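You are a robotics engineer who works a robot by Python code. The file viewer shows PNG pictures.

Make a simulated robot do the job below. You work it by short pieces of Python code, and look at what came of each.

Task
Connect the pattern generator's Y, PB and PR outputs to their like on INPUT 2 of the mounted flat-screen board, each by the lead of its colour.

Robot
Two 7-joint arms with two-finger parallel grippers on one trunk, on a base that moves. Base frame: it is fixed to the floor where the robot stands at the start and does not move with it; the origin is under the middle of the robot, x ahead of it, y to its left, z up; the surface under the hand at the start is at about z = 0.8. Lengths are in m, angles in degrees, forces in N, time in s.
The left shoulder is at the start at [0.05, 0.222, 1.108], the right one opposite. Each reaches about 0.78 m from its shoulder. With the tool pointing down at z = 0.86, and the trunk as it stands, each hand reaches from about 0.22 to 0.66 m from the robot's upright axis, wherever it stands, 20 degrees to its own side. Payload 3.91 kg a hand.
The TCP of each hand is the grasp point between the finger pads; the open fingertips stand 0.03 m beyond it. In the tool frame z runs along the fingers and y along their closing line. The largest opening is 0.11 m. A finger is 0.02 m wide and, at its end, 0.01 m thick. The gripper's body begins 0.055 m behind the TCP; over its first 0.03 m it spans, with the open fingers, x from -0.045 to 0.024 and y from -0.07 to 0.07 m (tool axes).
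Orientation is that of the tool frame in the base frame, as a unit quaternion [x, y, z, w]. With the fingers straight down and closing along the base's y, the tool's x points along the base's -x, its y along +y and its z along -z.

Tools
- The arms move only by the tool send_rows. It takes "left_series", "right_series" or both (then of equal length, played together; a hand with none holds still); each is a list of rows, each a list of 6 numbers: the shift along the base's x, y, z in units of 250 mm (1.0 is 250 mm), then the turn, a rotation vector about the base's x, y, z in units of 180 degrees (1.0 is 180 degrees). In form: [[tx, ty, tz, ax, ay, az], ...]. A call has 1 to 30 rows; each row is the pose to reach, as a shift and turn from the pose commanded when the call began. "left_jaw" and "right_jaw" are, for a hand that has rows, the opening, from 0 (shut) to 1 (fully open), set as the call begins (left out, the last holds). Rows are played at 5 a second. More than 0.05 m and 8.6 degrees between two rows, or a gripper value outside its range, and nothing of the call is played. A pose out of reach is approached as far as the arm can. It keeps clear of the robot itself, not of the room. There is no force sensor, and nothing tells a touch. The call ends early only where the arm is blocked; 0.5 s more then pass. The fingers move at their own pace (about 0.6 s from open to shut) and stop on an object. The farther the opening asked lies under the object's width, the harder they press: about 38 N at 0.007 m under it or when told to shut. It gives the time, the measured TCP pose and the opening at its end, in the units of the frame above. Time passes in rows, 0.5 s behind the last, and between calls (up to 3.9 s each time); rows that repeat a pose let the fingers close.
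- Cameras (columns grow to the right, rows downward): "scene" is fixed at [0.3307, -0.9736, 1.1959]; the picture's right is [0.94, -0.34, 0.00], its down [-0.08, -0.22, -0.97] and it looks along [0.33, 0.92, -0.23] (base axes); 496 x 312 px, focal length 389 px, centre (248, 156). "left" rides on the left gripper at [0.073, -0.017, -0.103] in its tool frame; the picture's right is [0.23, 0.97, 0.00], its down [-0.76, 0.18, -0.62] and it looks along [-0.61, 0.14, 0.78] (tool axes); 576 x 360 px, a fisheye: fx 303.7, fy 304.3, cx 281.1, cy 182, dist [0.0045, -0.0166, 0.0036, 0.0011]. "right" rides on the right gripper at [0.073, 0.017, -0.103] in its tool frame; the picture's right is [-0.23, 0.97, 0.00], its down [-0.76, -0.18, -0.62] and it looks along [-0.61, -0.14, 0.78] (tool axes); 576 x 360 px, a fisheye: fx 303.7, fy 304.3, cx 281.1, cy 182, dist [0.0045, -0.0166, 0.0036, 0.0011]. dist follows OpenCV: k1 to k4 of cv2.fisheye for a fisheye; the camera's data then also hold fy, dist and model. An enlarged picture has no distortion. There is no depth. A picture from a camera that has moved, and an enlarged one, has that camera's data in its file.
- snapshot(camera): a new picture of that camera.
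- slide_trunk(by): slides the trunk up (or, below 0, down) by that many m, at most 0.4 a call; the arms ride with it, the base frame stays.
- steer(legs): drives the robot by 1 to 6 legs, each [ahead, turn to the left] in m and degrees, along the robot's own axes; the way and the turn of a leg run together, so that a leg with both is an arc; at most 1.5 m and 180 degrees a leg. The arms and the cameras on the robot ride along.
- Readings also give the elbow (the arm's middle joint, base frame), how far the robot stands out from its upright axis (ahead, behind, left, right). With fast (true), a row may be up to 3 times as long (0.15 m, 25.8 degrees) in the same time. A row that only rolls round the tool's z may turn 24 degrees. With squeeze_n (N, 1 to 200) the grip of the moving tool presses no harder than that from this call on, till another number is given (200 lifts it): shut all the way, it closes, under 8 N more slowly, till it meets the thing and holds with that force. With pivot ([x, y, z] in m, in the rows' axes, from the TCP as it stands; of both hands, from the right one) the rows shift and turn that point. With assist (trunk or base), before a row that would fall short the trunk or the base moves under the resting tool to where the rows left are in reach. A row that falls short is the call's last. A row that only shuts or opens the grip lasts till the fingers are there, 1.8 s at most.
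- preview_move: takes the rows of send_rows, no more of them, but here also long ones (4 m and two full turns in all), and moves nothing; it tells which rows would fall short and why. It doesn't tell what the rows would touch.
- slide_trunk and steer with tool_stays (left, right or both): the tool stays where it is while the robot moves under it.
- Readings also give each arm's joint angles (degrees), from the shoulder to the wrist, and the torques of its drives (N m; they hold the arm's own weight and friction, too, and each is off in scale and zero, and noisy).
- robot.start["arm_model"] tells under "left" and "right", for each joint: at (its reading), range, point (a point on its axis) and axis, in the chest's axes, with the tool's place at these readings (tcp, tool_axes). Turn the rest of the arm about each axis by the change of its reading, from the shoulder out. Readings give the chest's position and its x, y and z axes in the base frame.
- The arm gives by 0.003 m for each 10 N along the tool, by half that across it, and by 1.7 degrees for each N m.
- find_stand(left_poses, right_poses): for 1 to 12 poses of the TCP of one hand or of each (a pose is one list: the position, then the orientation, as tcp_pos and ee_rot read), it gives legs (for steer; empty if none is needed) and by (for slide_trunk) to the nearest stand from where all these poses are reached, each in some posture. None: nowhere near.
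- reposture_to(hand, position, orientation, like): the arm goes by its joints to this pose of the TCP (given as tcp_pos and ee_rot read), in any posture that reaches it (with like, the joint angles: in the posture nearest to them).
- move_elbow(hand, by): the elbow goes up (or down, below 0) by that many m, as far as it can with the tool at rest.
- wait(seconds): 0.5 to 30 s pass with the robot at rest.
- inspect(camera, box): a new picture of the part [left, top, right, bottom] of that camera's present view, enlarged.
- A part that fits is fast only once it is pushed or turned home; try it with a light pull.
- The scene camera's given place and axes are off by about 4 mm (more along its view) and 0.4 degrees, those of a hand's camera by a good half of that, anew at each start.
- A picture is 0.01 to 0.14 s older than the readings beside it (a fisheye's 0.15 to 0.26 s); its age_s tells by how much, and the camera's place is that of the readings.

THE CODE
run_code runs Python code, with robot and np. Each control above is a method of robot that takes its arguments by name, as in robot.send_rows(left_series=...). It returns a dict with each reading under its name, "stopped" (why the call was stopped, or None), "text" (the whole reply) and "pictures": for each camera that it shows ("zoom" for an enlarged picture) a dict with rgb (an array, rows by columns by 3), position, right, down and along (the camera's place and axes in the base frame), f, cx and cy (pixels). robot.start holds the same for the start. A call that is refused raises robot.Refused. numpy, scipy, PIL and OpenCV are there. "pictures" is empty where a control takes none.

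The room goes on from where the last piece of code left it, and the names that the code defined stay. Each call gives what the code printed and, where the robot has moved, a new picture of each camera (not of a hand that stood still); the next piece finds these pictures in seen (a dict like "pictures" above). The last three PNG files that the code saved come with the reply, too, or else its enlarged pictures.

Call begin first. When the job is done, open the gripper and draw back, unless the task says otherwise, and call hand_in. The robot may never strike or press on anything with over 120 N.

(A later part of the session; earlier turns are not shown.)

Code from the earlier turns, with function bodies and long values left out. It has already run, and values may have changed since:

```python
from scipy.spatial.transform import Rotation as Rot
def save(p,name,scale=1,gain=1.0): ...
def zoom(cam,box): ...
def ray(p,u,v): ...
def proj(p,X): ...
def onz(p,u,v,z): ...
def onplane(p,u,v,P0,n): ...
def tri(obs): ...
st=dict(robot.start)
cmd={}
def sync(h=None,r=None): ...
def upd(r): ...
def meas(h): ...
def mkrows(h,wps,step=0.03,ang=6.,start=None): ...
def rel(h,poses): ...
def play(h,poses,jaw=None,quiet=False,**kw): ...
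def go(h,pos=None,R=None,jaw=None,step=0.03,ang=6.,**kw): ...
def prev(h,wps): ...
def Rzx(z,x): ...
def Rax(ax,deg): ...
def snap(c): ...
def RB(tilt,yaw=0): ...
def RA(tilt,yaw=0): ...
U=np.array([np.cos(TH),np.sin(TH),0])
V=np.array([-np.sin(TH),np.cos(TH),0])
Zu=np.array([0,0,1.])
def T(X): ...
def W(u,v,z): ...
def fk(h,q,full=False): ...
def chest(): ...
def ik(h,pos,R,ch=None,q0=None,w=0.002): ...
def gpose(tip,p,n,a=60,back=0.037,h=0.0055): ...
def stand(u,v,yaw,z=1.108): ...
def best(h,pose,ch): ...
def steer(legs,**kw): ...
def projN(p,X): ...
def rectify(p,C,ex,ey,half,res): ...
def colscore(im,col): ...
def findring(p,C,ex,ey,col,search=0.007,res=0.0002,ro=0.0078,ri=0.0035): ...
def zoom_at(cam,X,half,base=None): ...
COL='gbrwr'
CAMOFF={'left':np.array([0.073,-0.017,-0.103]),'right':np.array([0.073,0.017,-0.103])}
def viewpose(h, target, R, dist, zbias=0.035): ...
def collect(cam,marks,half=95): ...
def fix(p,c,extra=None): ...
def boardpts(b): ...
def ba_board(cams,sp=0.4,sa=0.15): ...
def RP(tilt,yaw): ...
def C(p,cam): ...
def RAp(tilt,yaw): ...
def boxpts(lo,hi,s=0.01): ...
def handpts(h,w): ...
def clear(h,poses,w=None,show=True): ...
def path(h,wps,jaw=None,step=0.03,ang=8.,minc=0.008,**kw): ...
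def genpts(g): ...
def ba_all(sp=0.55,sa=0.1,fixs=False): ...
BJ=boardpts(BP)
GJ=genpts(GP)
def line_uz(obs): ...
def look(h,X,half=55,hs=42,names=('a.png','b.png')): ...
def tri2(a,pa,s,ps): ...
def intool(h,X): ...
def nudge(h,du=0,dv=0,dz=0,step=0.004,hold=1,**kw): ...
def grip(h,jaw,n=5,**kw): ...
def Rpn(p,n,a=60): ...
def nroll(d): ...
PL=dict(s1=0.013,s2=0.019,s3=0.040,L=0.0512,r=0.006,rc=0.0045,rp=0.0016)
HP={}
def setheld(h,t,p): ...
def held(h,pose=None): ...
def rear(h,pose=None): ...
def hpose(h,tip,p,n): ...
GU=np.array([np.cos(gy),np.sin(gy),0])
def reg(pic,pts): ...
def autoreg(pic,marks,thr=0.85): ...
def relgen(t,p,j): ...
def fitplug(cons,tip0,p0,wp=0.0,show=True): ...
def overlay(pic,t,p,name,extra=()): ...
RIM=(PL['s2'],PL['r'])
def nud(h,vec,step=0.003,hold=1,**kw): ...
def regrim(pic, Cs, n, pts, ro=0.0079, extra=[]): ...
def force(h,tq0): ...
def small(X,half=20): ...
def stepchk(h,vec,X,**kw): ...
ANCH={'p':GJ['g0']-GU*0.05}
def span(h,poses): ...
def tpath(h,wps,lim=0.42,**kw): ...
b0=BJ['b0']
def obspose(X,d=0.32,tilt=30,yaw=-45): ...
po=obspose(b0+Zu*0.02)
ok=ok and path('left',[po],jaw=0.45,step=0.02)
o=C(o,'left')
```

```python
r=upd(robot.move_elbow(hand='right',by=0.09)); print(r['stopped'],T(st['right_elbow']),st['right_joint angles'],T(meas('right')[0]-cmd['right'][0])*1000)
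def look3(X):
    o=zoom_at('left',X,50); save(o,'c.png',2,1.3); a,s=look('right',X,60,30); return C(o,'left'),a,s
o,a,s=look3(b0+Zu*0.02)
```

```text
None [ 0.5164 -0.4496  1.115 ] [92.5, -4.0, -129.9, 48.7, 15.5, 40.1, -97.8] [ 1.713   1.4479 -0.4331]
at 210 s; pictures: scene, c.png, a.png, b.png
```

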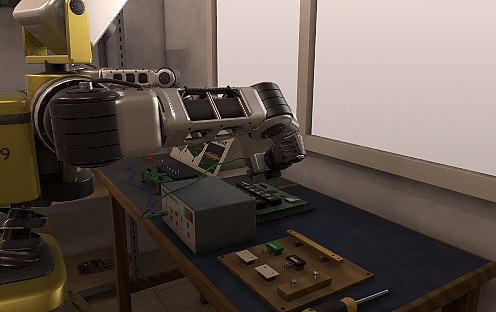

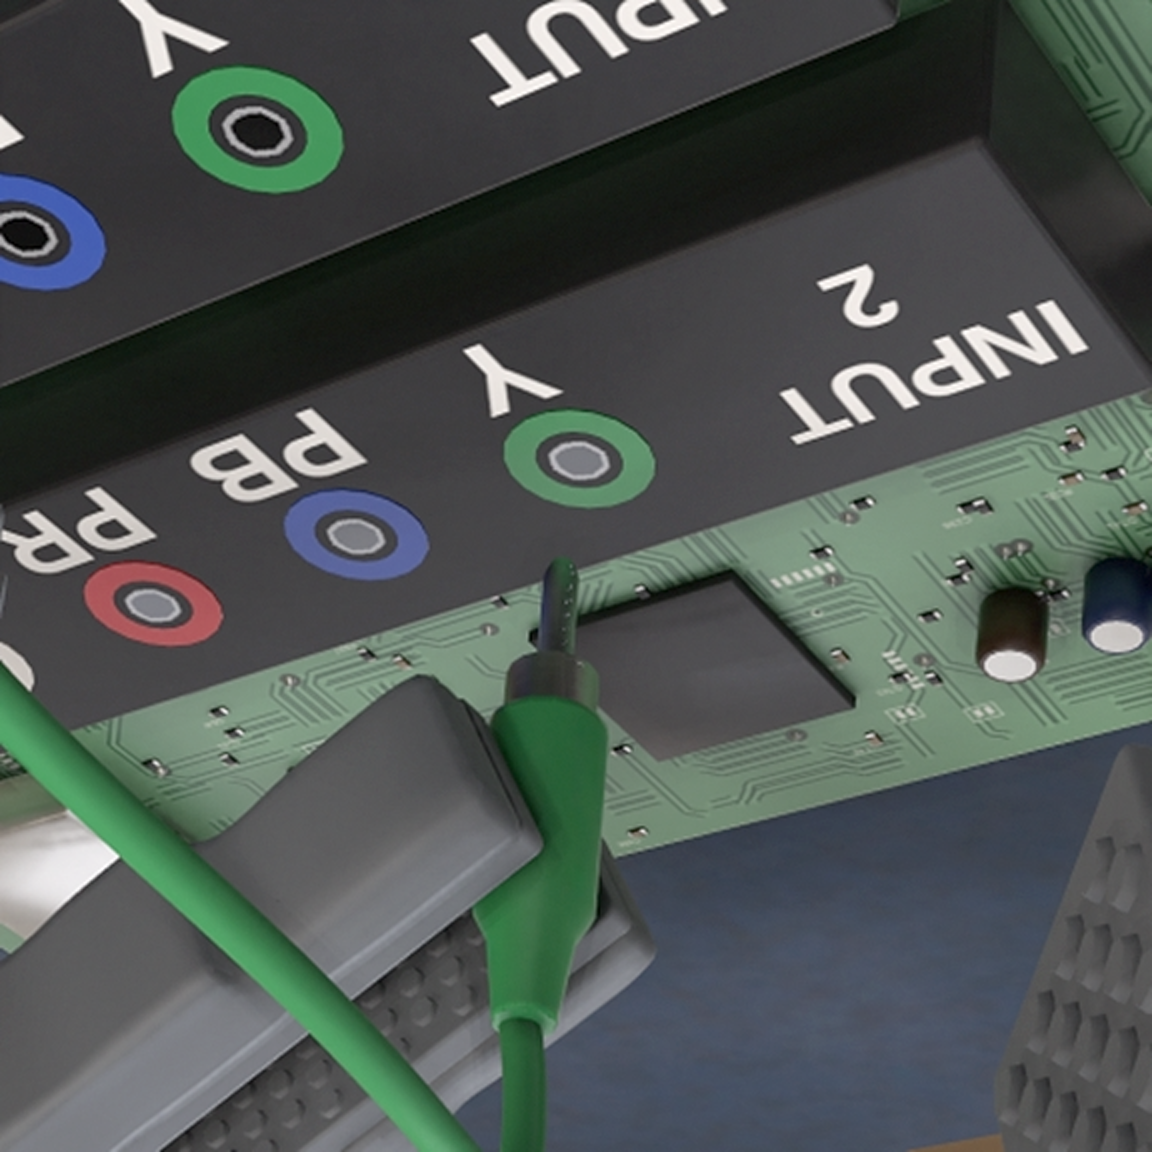

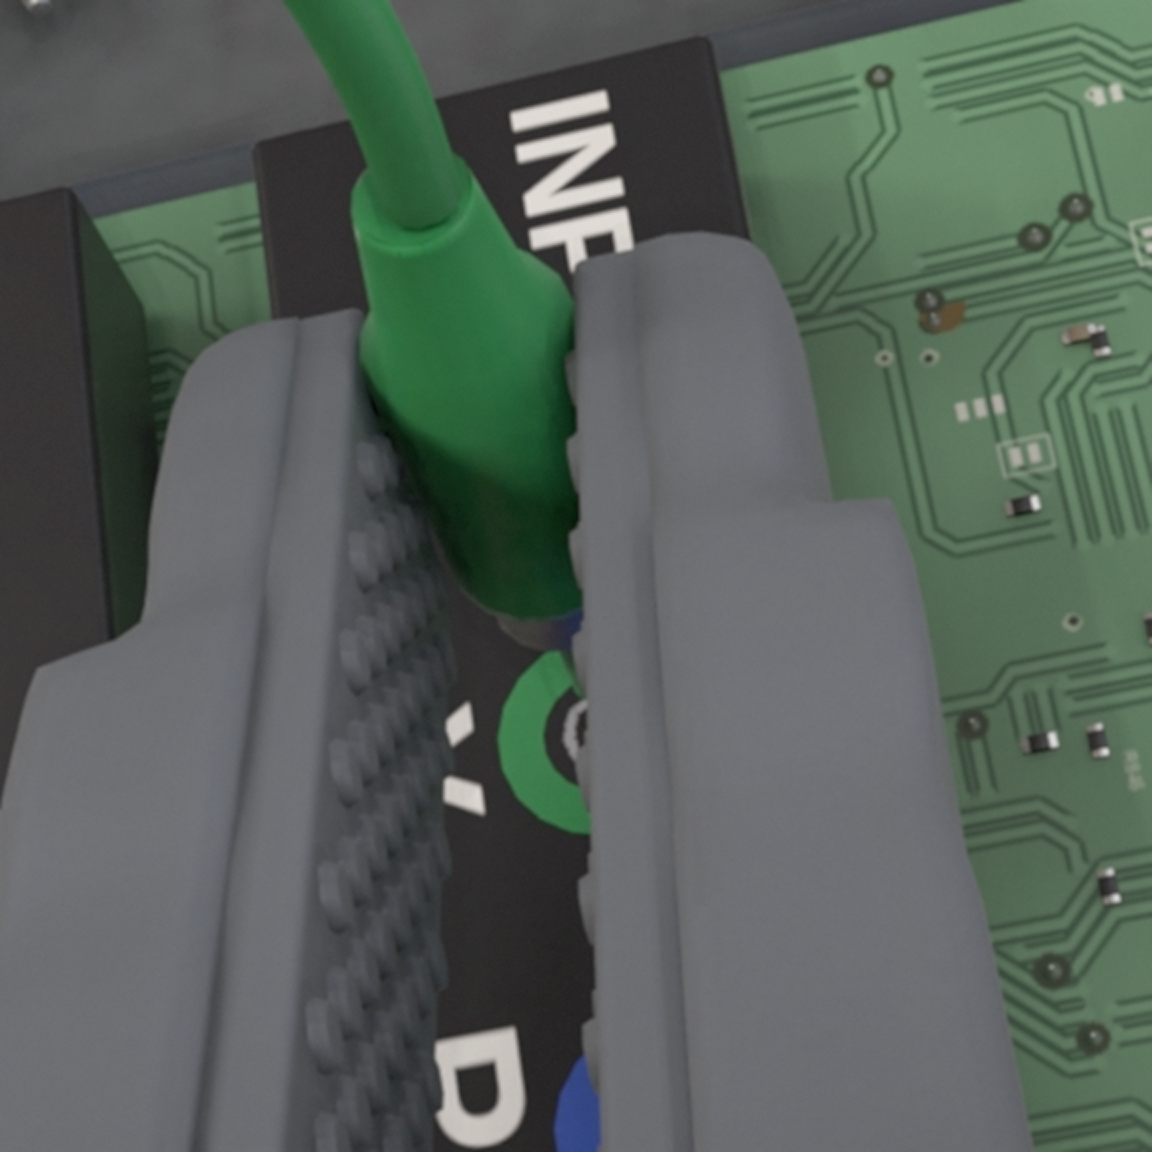

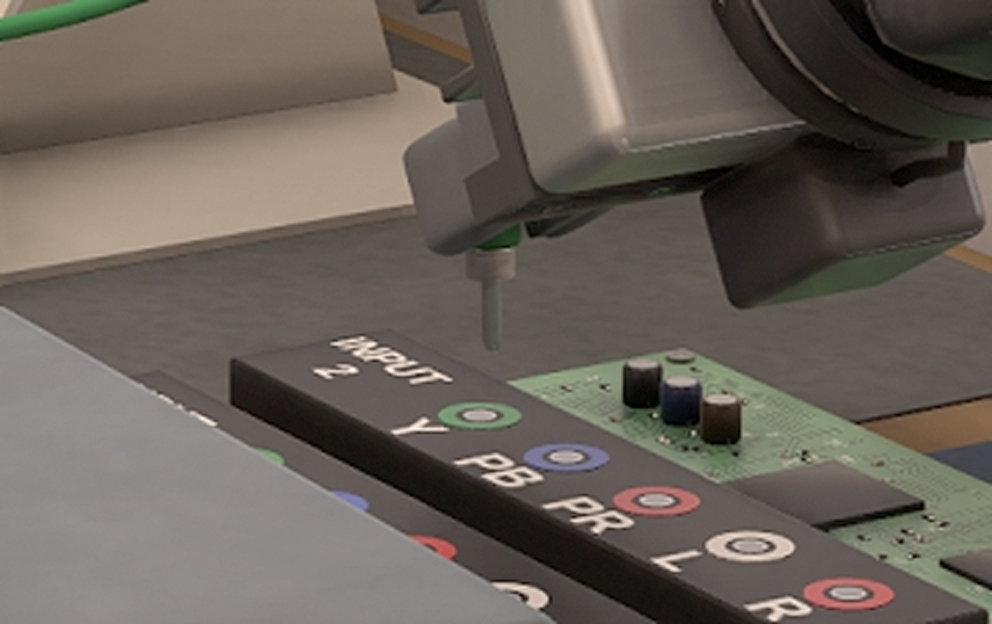

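```python
BMK=[(BJ['b%d'%i],U,V,COL[i%5]) for i in range(10) if i%5!=3]
def relb(t,p,j):
    d=T(t-BJ[j])*1000; q=T(p); print('tip rel jack: u %.2f  v %.2f  z %.2f | tip leans u %.2f v %.2f deg'%(*d,np.degrees(q[0]),np.degrees(q[1])))
orr=reg(o,autoreg(o,BMK)); sr=reg(s,autoreg(s,BMK))
ar=regrim(a,None,Zu,[(b0,498,740),(b0,585,833),(b0,525,800),(b0,555,652),(BJ['b1'],555,1120),(BJ['b1'],583,1058)],ro=0.0078)
t0,p0=held('right'); relb(t0,p0,'b0')
t,p=fitplug([(orr,'pt',0,563,557),(orr,'pt',PL['L'],525,1022),(orr,'sil',0,549,760),(sr,'pt',0,493,351),(sr,'sil',0,491,262),(ar,'pt',PL['L'],412,201),(ar,'rim',RIM,470,596),(ar,'rim',RIM,530,618),(ar,'rim',RIM,570,613)],t0,p0)
relb(t,p,'b0'); overlay(orr,t,p,'c.png',[b0]); overlay(ar,t,p,'a.png',[b0])
```

```text
reg shift [-1.3   1.59 -1.66] resid [ 0.6  0.1  0.2 -0.1 -0.2 -0.2 -0.5 -0. ]
reg shift [-0.02  0.01  0.16] resid [-0.   0.  -0.2  0.1 -0.1  0.   0.3 -0.1]
regrim [ 0.12  0.36 -0.97  7.35] [ 1.6  0.2 -2.2 -0.8  1.2 -1. ]
tip rel jack: u 1.91  v 1.42  z 14.55 | tip leans u 0.28 v -0.04 deg
resid px [ 1.5  4.8 -1.7 -1.   2.2 -3.4  7.7  3.5  1.  -1.   1.  -0.9  0.7]
tip rel jack: u 1.34  v -1.20  z 10.82 | tip leans u 0.07 v -2.90 deg
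at 210 s; pictures: c.png, a.png
```

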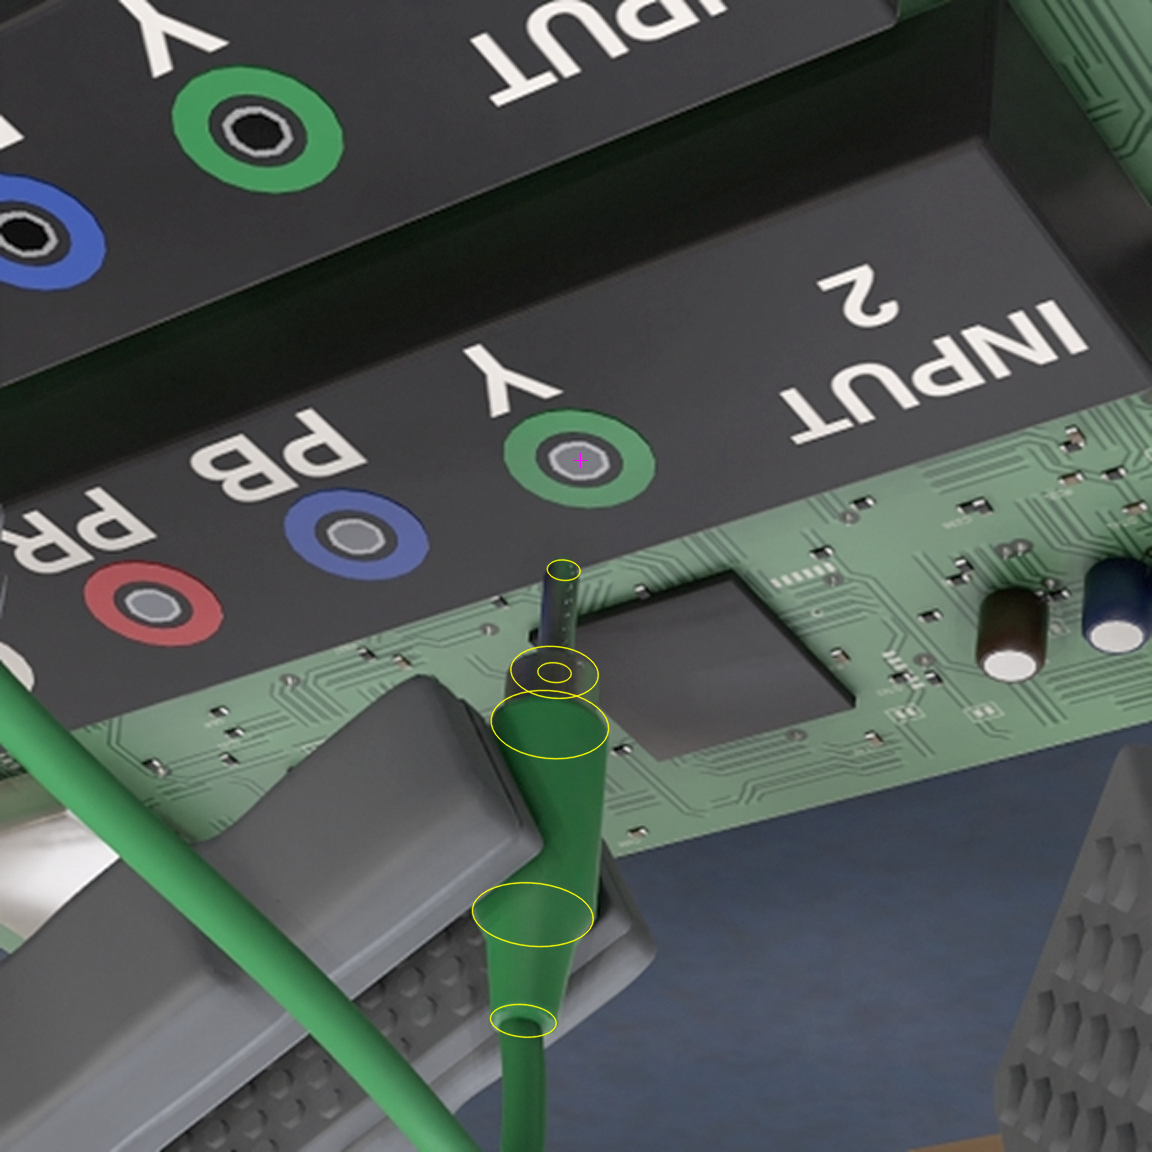

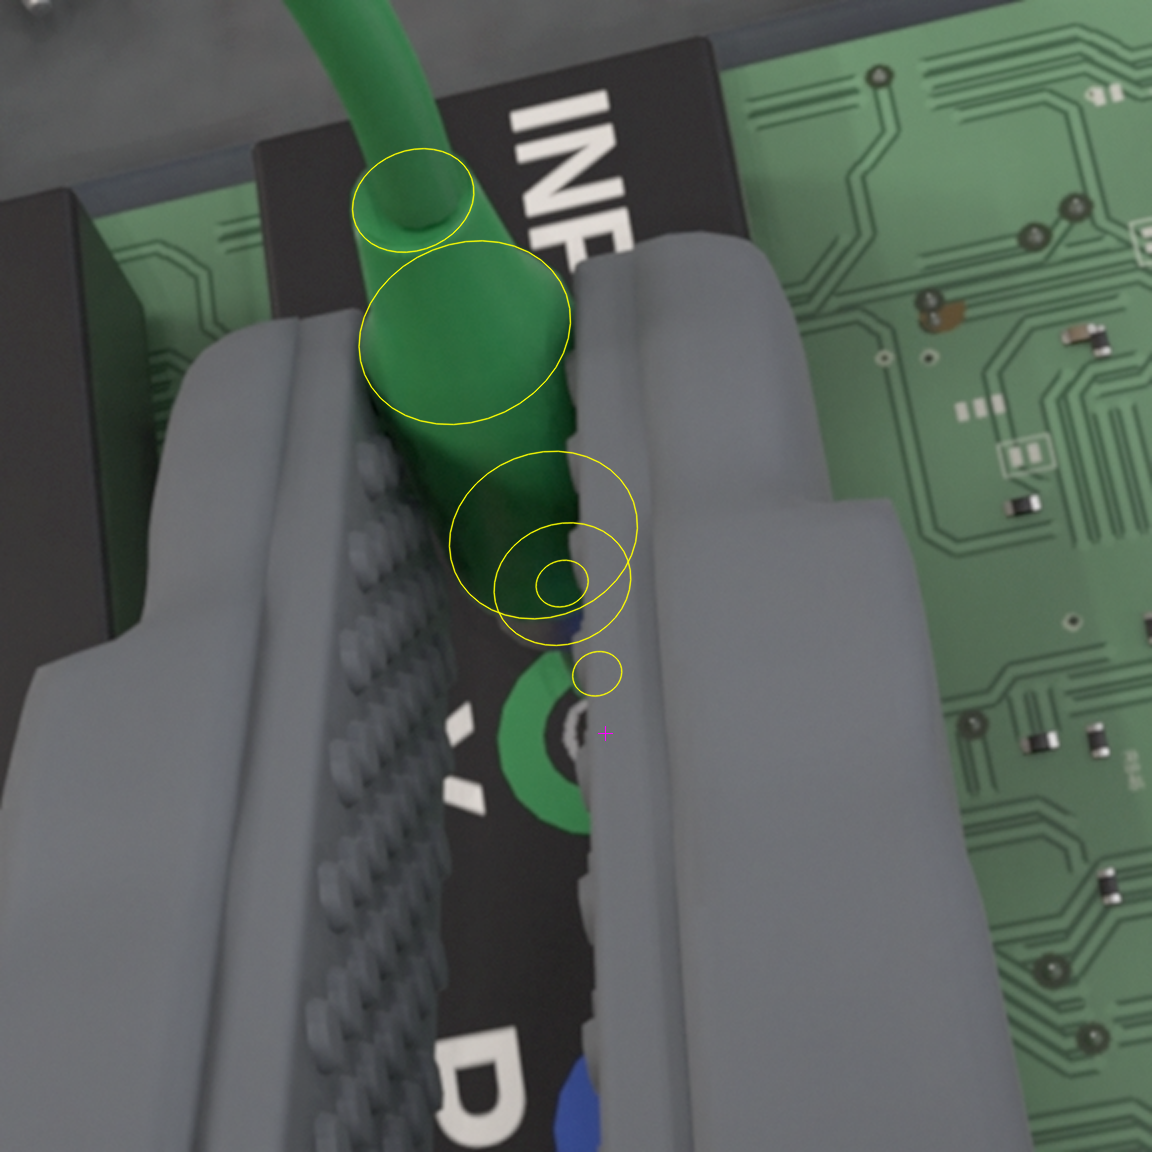

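```python
X,e=tri2(orr,(563,559),sr,(493,350)); print(T(X-b0)*1000,e)
t,p=fitplug([(orr,'pt',0,563,559),(orr,'sil',0,525,1022),(orr,'sil',0,549,730),(sr,'pt',0,493,350),(sr,'sil',0,491,262),(sr,'sil',0,492,300)],t0,p0); relb(t,p,'b0')
t,p=fitplug([(orr,'pt',0,563,559),(orr,'sil',0,525,1022),(orr,'sil',0,549,730),(sr,'pt',0,493,350),(sr,'sil',0,491,262),(ar,'sil',0,412,201)],t0,p0); relb(t,p,'b0')
print(2*projN(orr,t-p*PL['L']),2*projN(ar,t-p*PL['L']))
X2,e=tri2(orr,(525,1022),ar,(412,201)); print(T(X2-b0)*1000,e,np.linalg.norm(X2-X))
```

```text
[ 1.4323 -1.1314 11.6061] 1.9
resid px [ 0.5  4.5  0.2 -0.4 -4.4  7.  -0.9  1.4]
tip rel jack: u 1.15  v -1.14  z 11.15 | tip leans u -2.63 v -1.22 deg
resid px [ 0.7  4.9  0.8 -0.3 -3.2  7.6  3.6 -0.7]
tip rel jack: u 1.34  v -1.26  z 11.04 | tip leans u 0.12 v -3.13 deg
[ 524.0395 1022.541 ] [410.7378 195.2743]
[ 1.3128  1.4344 61.9844] 0.24 0.050443769891099666
at 210 s; pictures: none, as the robot has not moved
```

```python
def align(h,t,p,target,pt,frac=1.0):
    # rotate about the tip so p->pt and move the tip to target (relative to the present command)
    setheld(h,t,p); P,R=cmd[h]; tc=P+R.apply(HP[h][0]); ax=np.cross(p,pt); D=Rot.from_rotvec(ax*frac)
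    R2=D*R; P2=tc+(np.array(target)-t)-R2.apply(HP[h][0])
    poses=mkrows(h,[(P2,R2)],0.003,1.0); poses+=[poses[-1]]*3
    return play(h,poses)
align('right',t,p,b0+Zu*0.004,-Zu)
o,a,s=look3(b0+Zu*0.02)
```

```text
right tip in tool [-0.0276 -0.0006  0.0429] dir [-0.8917 -0.0029  0.4527] a=63.1 yaw=-0.2
right at [0.722  0.0335 0.8887] err mm [ 1.5  1.6 -1. ] deg 0.3 grip 0.01 q [89.0, -2.3, -125.8, 48.3, 13.4, 40.1, -99.9]
at 211 s; pictures: scene, right, c.png, a.png, b.png
```

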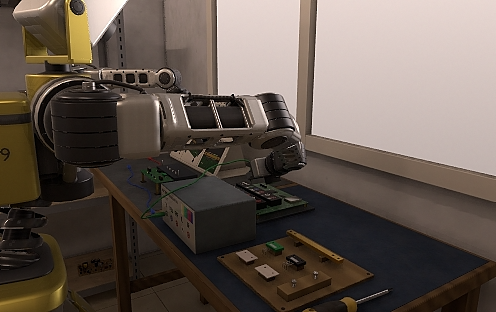

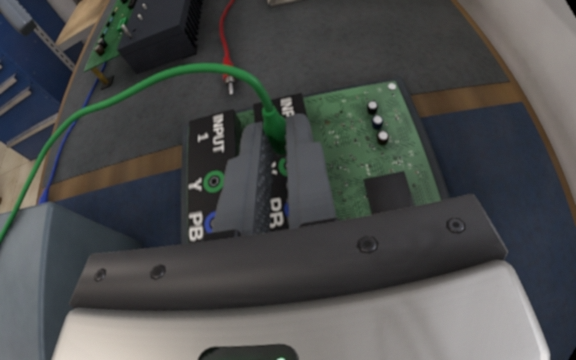

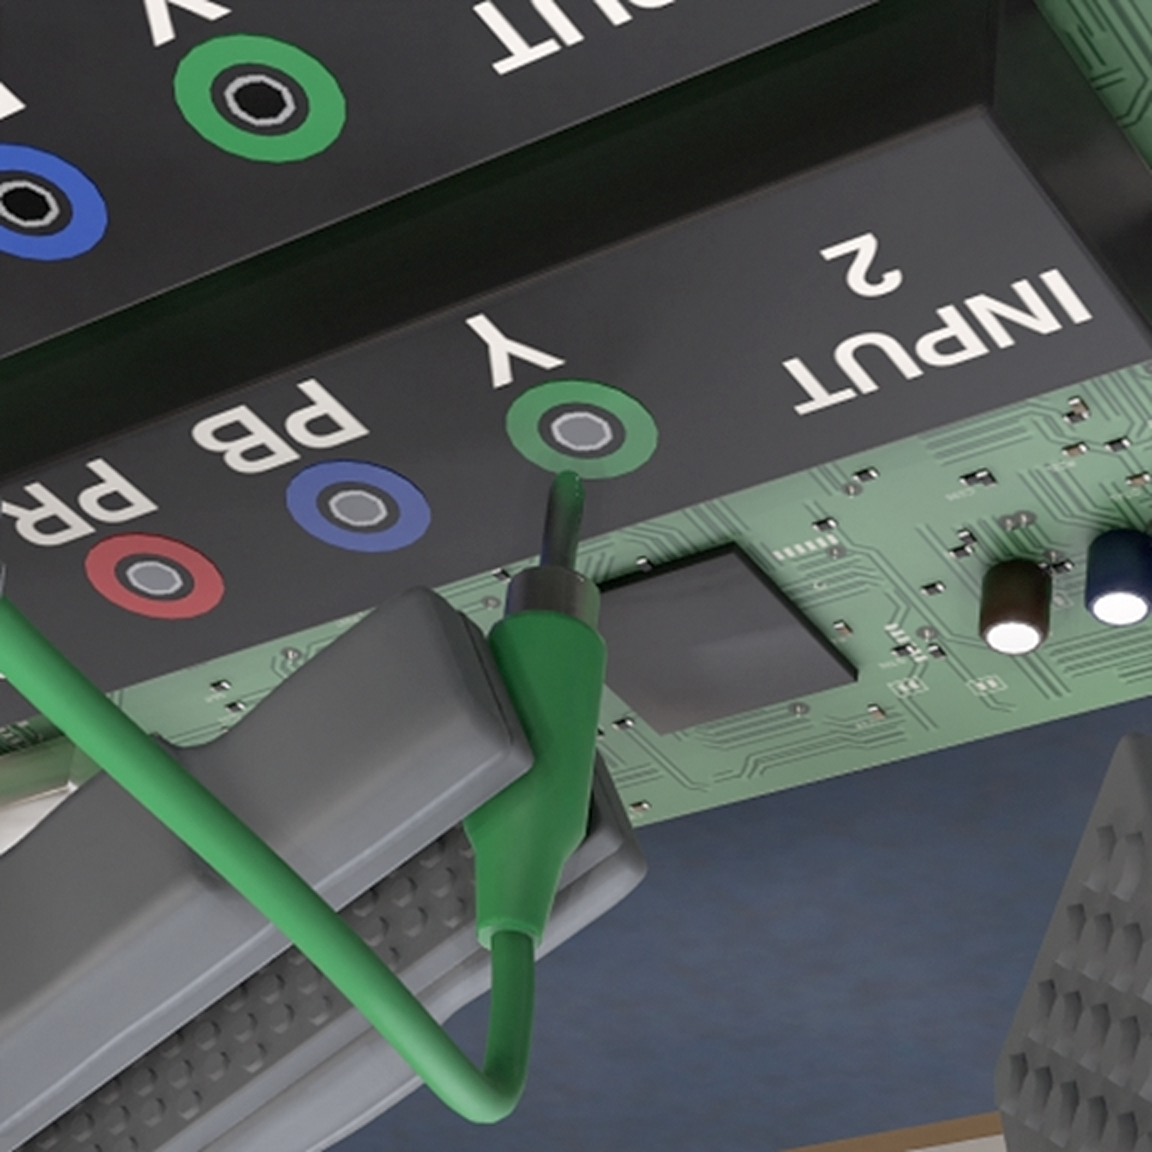

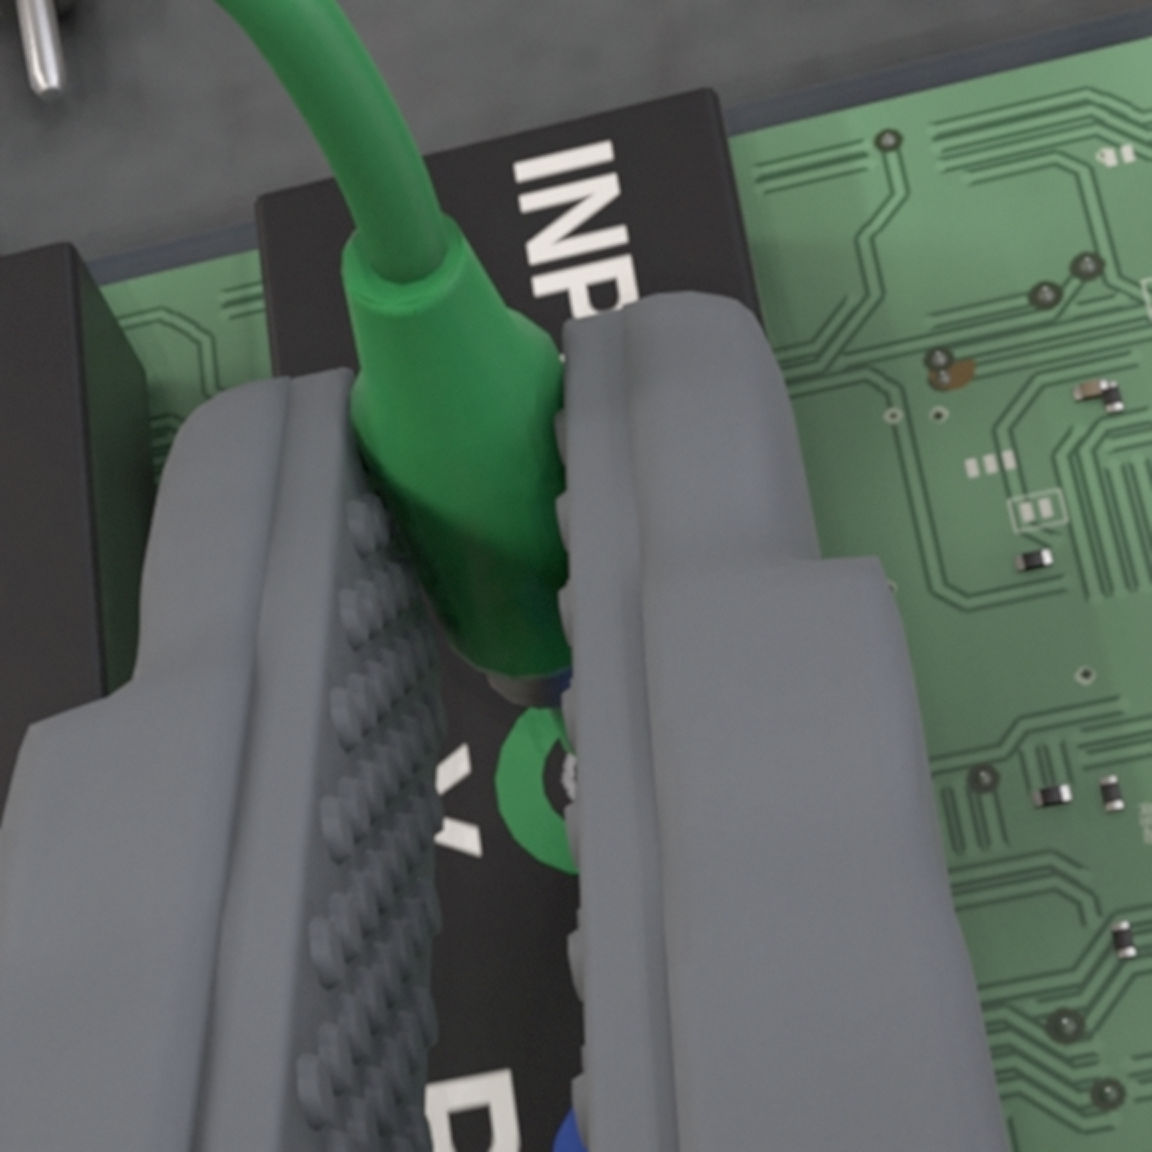

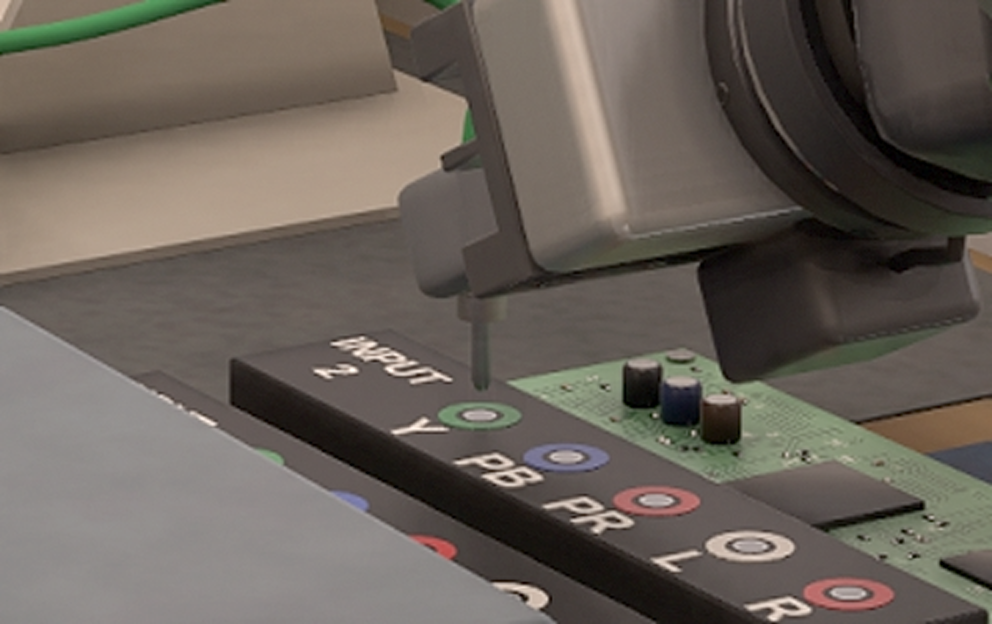

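```python
orr=reg(o,autoreg(o,BMK)); sr=reg(s,autoreg(s,BMK))
ar=regrim(a,None,Zu,[(b0,496,780),(b0,577,873),(b0,520,838),(b0,527,710),(BJ['b1'],573,1110),(BJ['b1'],554,1148)],ro=0.0074)
t0,p0=held('right'); relb(t0,p0,'b0')
t,p=fitplug([(orr,'pt',0,568,477),(orr,'sil',0,511,935),(orr,'sil',0,546,648),(sr,'pt',0,481,390),(sr,'sil',0,481,312),(ar,'sil',0,402,260)],t0,p0); relb(t,p,'b0')
clear('right',[(cmd['right'][0]-Zu*0.02,cmd['right'][1])])
```

```text
reg shift [-0.61  1.07 -0.13] resid [ 0.5  0.3  0.1  0.2 -0.4 -0.5]
reg shift [-0.02 -0.01  0.17] resid [ 0.   0.1 -0.3  0.  -0.1  0.   0.4 -0.1]
regrim [ 0.27  0.92 -0.1   7.46] [ 0.8  0.8 -1.6 -0.2 -0.6  1. ]
tip rel jack: u -0.08  v -0.36  z 3.29 | tip leans u -0.12 v -0.21 deg
resid px [-0.3 -0.5  0.1 -0.4  0.5 -0.8 -0.   0. ]
tip rel jack: u -0.15  v -0.93  z 5.27 | tip leans u 0.19 v -1.03 deg
clearance [('finger-board', np.float64(7.2), 0), ('body-board', np.float64(14.3), 0), ('wrist-board', np.float64(30.2), 0)]
at 211 s; pictures: none, as the robot has not moved
```

```python
align('right',t,p,b0+Zu*0.002,-Zu)
tq0=np.array(st['right_joint torques']); ims=[]
def stepb(vec,X):
    h='right'; poses=mkrows(h,[(cmd[h][0]+np.array(vec)/1000,cmd[h][1])],0.0015); poses+=[poses[-1]]*2
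    r=upd(robot.send_rows(**{h+'_series':rel(h,poses)})); cmd[h]=poses[-1]; F=T(force(h,tq0))
    print('lag',np.round(T(meas(h)[0]-cmd[h][0])*1000,1),'F',np.round(F,1),'tcp',np.round(T(meas(h)[0])*1000,1),r['stopped'])
    if r['stopped']: print(r['text']); sync(h)
    ims.append(zoom_at('left',X+Zu*0.015,32)['rgb']); return F
ims.append(zoom_at('left',b0+Zu*0.015,32)['rgb'])
stepb(-Zu*4,b0); stepb(-Zu*3,b0)
save(np.hstack(ims),'a.png',1,1.3)
```

```text
right tip in tool [-0.0261 -0.0007  0.0414] dir [-0.898   0.0025  0.4399] a=63.9 yaw=0.1
right at [0.7197 0.0347 0.8864] err mm [-1.1  2.5  0.4] deg 0.2 grip 0.01 q [87.6, -2.4, -124.9, 47.1, 13.6, 40.8, -100.9]
lag [ 2.7  2.9 -0.3] F [-0.1  0.8 -2.6] tcp [ 714.4 -115.6  881.7] None
lag [0.8 0.4 1.1] F [-1.5  1.8 -3.3] tcp [ 712.5 -118.   880.1] None
at 215 s; pictures: scene, right, a.png
```

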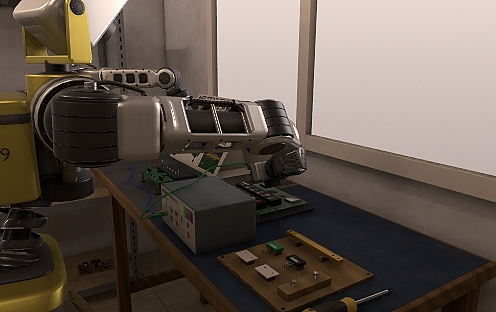

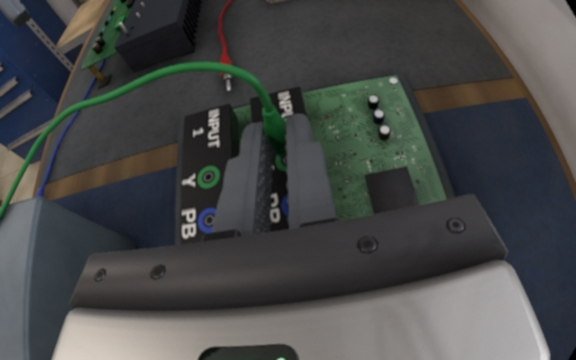

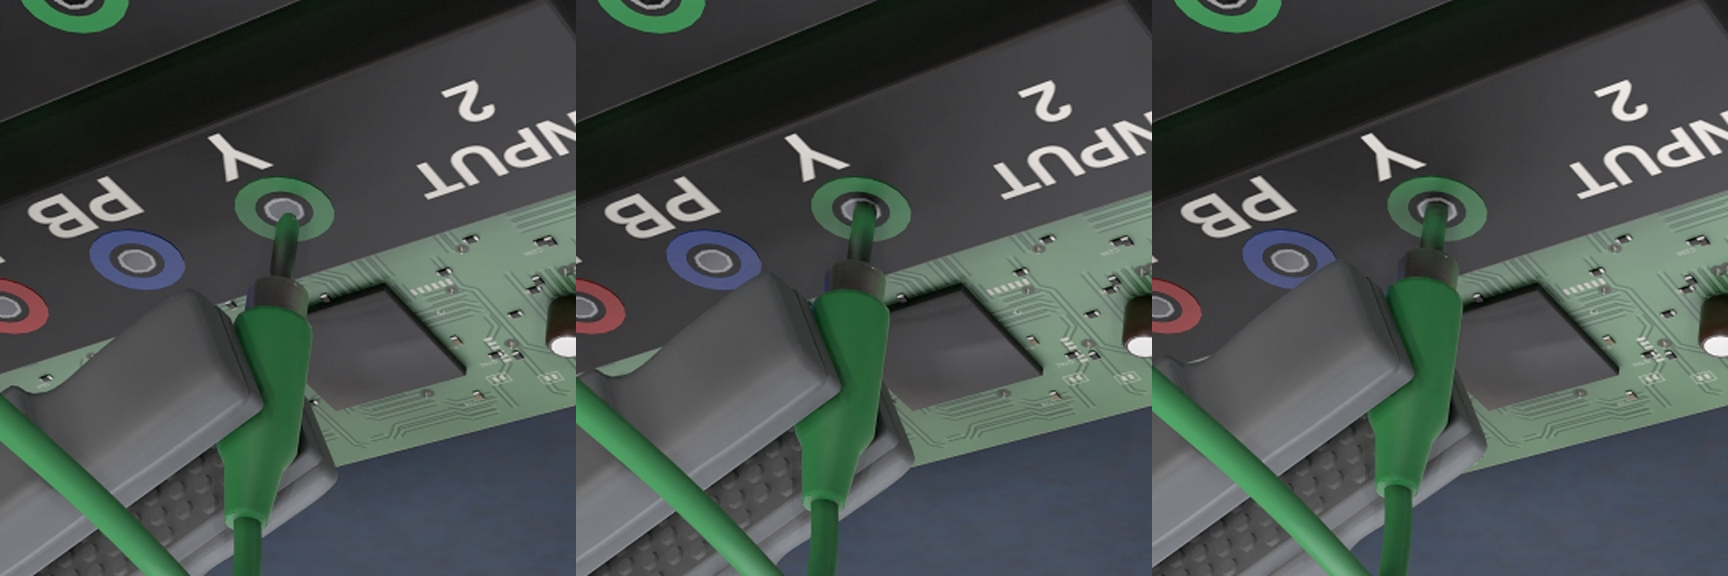

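```python
ims=[]
for i in range(4):
    F=stepb(-Zu*3-V*0.15,b0)
    if F[2]<-22: break
save(np.hstack(ims),'a.png',0.85,1.3)
```

```text
lag [ 1.4  0.  -0.3] F [-1.6  2.  -3.9] tcp [ 713.1 -118.6  875.7] None
lag [0.9 1.4 2.3] F [-0.2  3.4 -6.7] tcp [ 712.6 -117.3  875.3] None
lag [1.4 1.7 2.7] F [-0.7  2.5 -9.5] tcp [ 713.1 -117.1  872.7] None
lag [0.4 1.4 3.7] F [ -0.5   3.  -10.3] tcp [ 712.1 -117.6  870.7] None
at 219 s; pictures: scene, right, a.png
```

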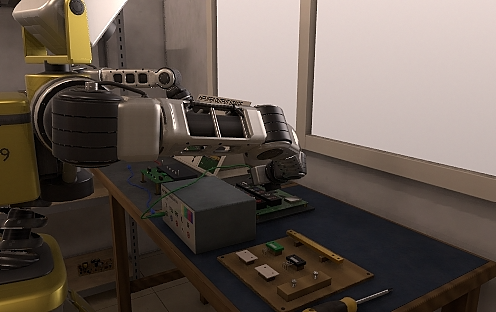

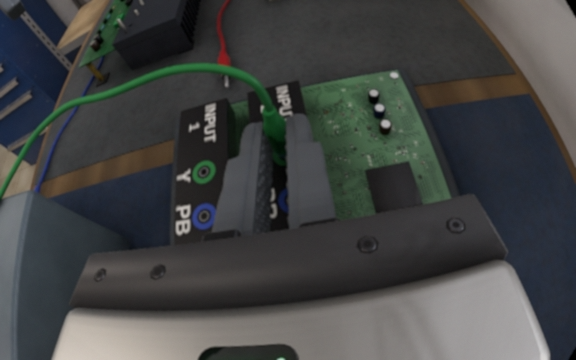

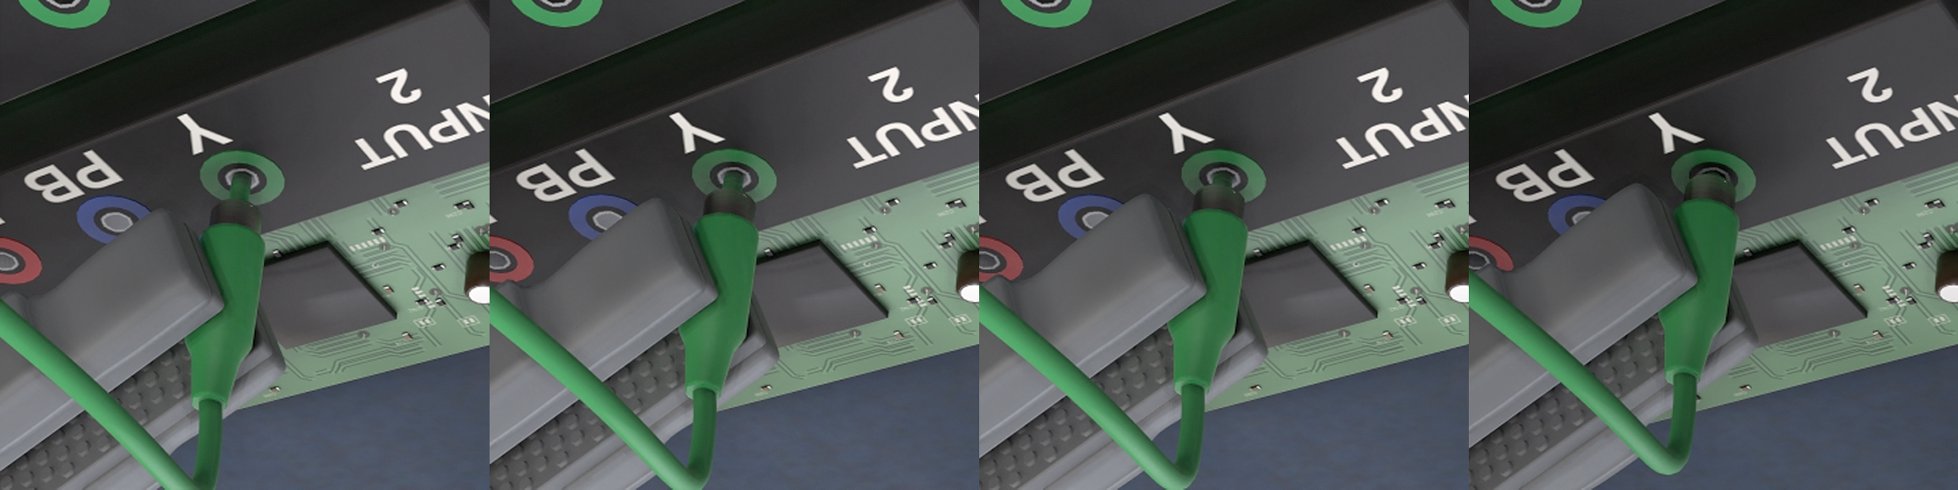

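```python
ims=[]
for i in range(4):
    F=stepb(-Zu*2.2-V*0.15,b0)
    if F[2]<-20: break
save(np.hstack(ims),'a.png',0.85,1.3)
```

```text
lag [1.4 0.6 4.2] F [ -1.    2.8 -10.4] tcp [ 713.1 -118.6  869. ] None
lag [1.4 0.7 6.3] F [ -0.7   2.8 -13.8] tcp [ 713.1 -118.7  868.9] None
lag [1.4 0.6 8.3] F [ -0.3   3.1 -17.2] tcp [ 713.2 -118.9  868.7] None
lag [ 1.4  0.6 10.4] F [  0.3   3.5 -20.5] tcp [ 713.1 -119.   868.6] None
at 223 s; pictures: scene, a.png
```

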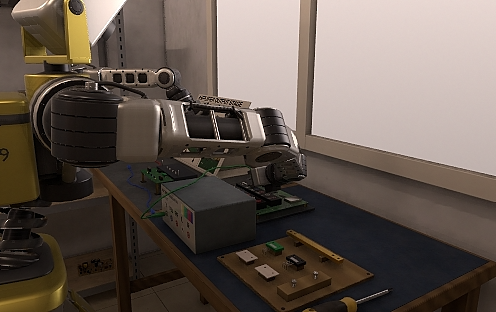

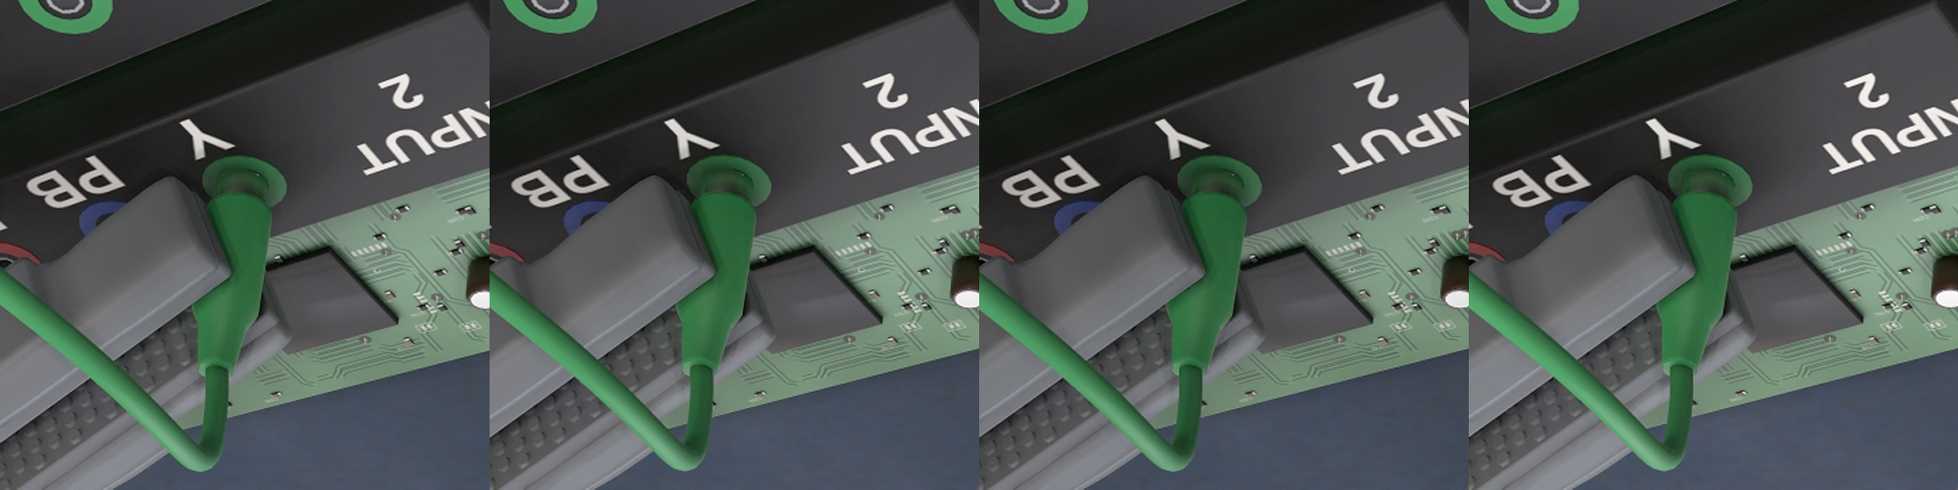

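```python
ims=[]
stepb(Zu*11,b0); stepb(Zu*2.5,b0); stepb(-Zu*4,b0)
grip('right',0.22,4)
P,R=cmd['right']; zt=R.apply([0,0,1])
play('right',mkrows('right',[(P-zt*0.025+Zu*0.002,R),(P-zt*0.08+Zu*0.02,R)],0.008))
HP['right']=None; ANCH['p']=None
ims.append(zoom_at('left',b0+Zu*0.015,32)['rgb'])
save(np.hstack(ims),'a.png',0.85,1.3)
save(zoom('scene',[130,130,330,256]),'b.png',2,1.4)
```

```text
lag [ 1.4  1.4 -0.1] F [-1.6  1.9 -3.7] tcp [ 713.1 -118.2  869.1] None
lag [ 1.4  1.6 -2.4] F [-2.3  2.   1. ] tcp [ 713.1 -118.   869.3] None
lag [1.3 1.3 1.4] F [-3.   0.7 -3.1] tcp [ 713.  -118.3  869.1] None
right at [0.7199 0.032  0.8672] err mm [-1.1  1.  -0.5] deg 0.4 grip 0.024 q [84.7, -2.4, -123.7, 45.6, 12.4, 40.5, -102.5]
right at [ 0.7356 -0.0375  0.9207] err mm [-0.6  1.9 -1.9] deg 0.5 grip 0.024 q [94.3, 11.9, -123.1, 62.6, 10.2, 40.5, -100.6]
at 231 s; pictures: scene, right, a.png, b.png
```

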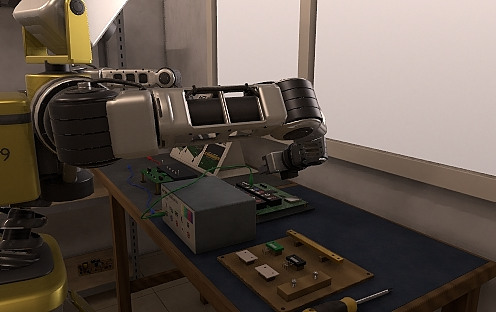

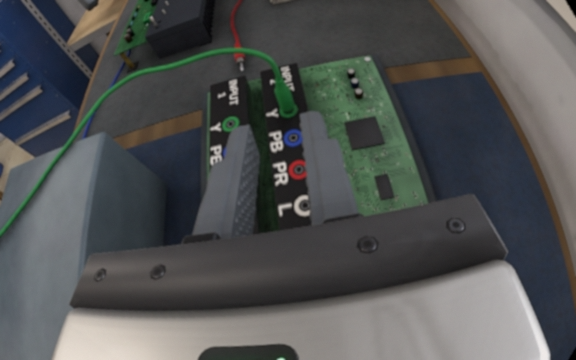

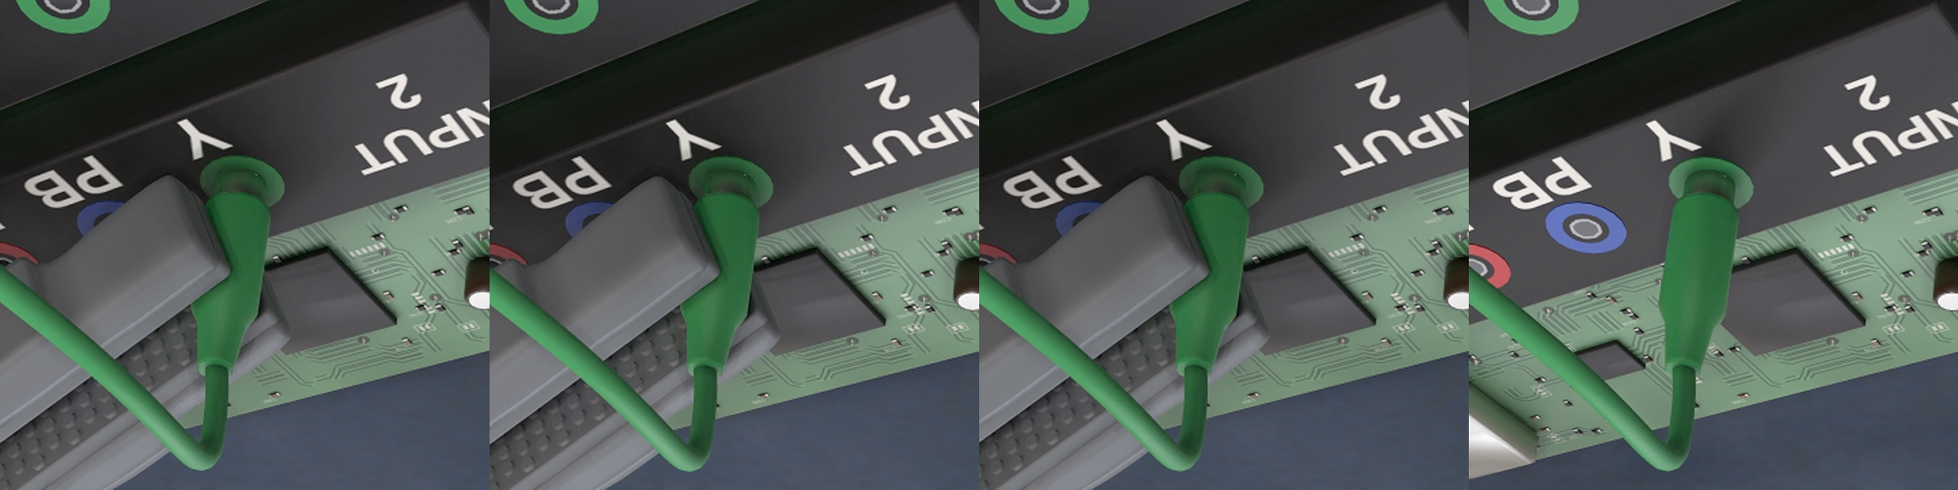

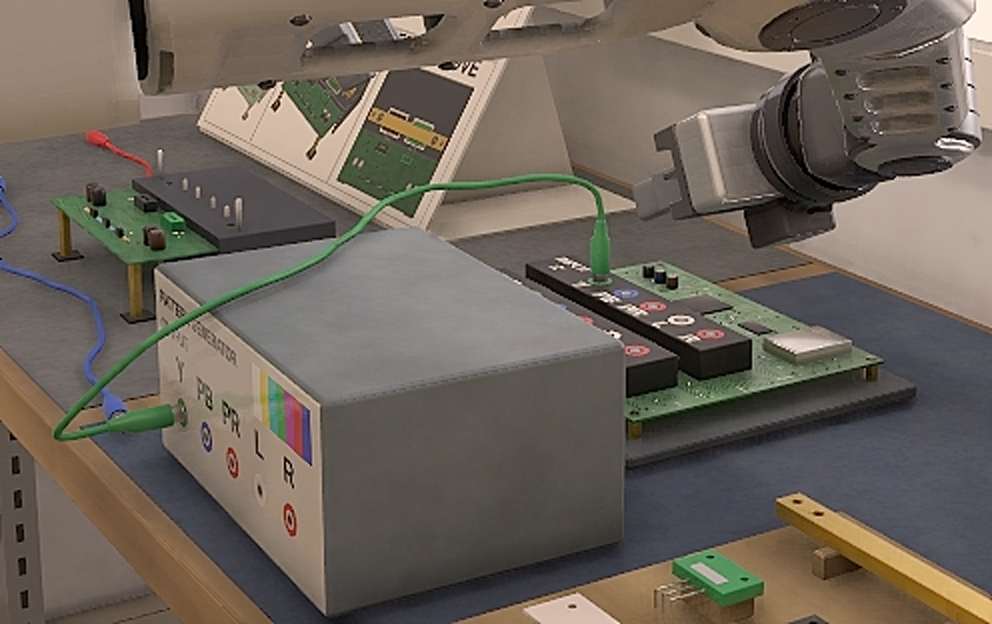

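```python
path('right',[(W(0.66,-0.36,1.08),RP(30,90))],step=0.025)
path('left',[(W(0.47,-0.08,1.06),RAp(0,-80))],step=0.025,jaw=1.0)
robot.wait(seconds=0.6)
Lt=snap('left'); save(Lt,'a.png',2,1.3); St=zoom('scene',[130,160,300,267]); save(St,'b.png',2,1.4); Lt=C(Lt,'left'); St=C(St,'scene')
```

```text
clearance [('body-gen', np.float64(62.5), 0), ('finger-board', np.float64(74.8), 0), ('wrist-gen', np.float64(92.5), 0)]
right at [ 0.7192 -0.212   1.0783] err mm [-1.2  2.9 -1.7] deg 0.3 grip 0.024 q [128.7, 30.9, -125.1, 84.0, -31.3, 64.5, -56.8]
clearance [('finger-gen', np.float64(80.8), 0), ('finger-amp', np.float64(115.7), 0), ('finger-board', np.float64(131.3), 0)]
left at [0.475  0.02   1.0591] err mm [-1.4  0.5 -0.9] deg 0.4 grip 0.1095 q [128.4, 54.7, -101.1, 129.4, 119.5, -92.3, -6.8]
at 236 s; pictures: scene, right, left, a.png, b.png
```

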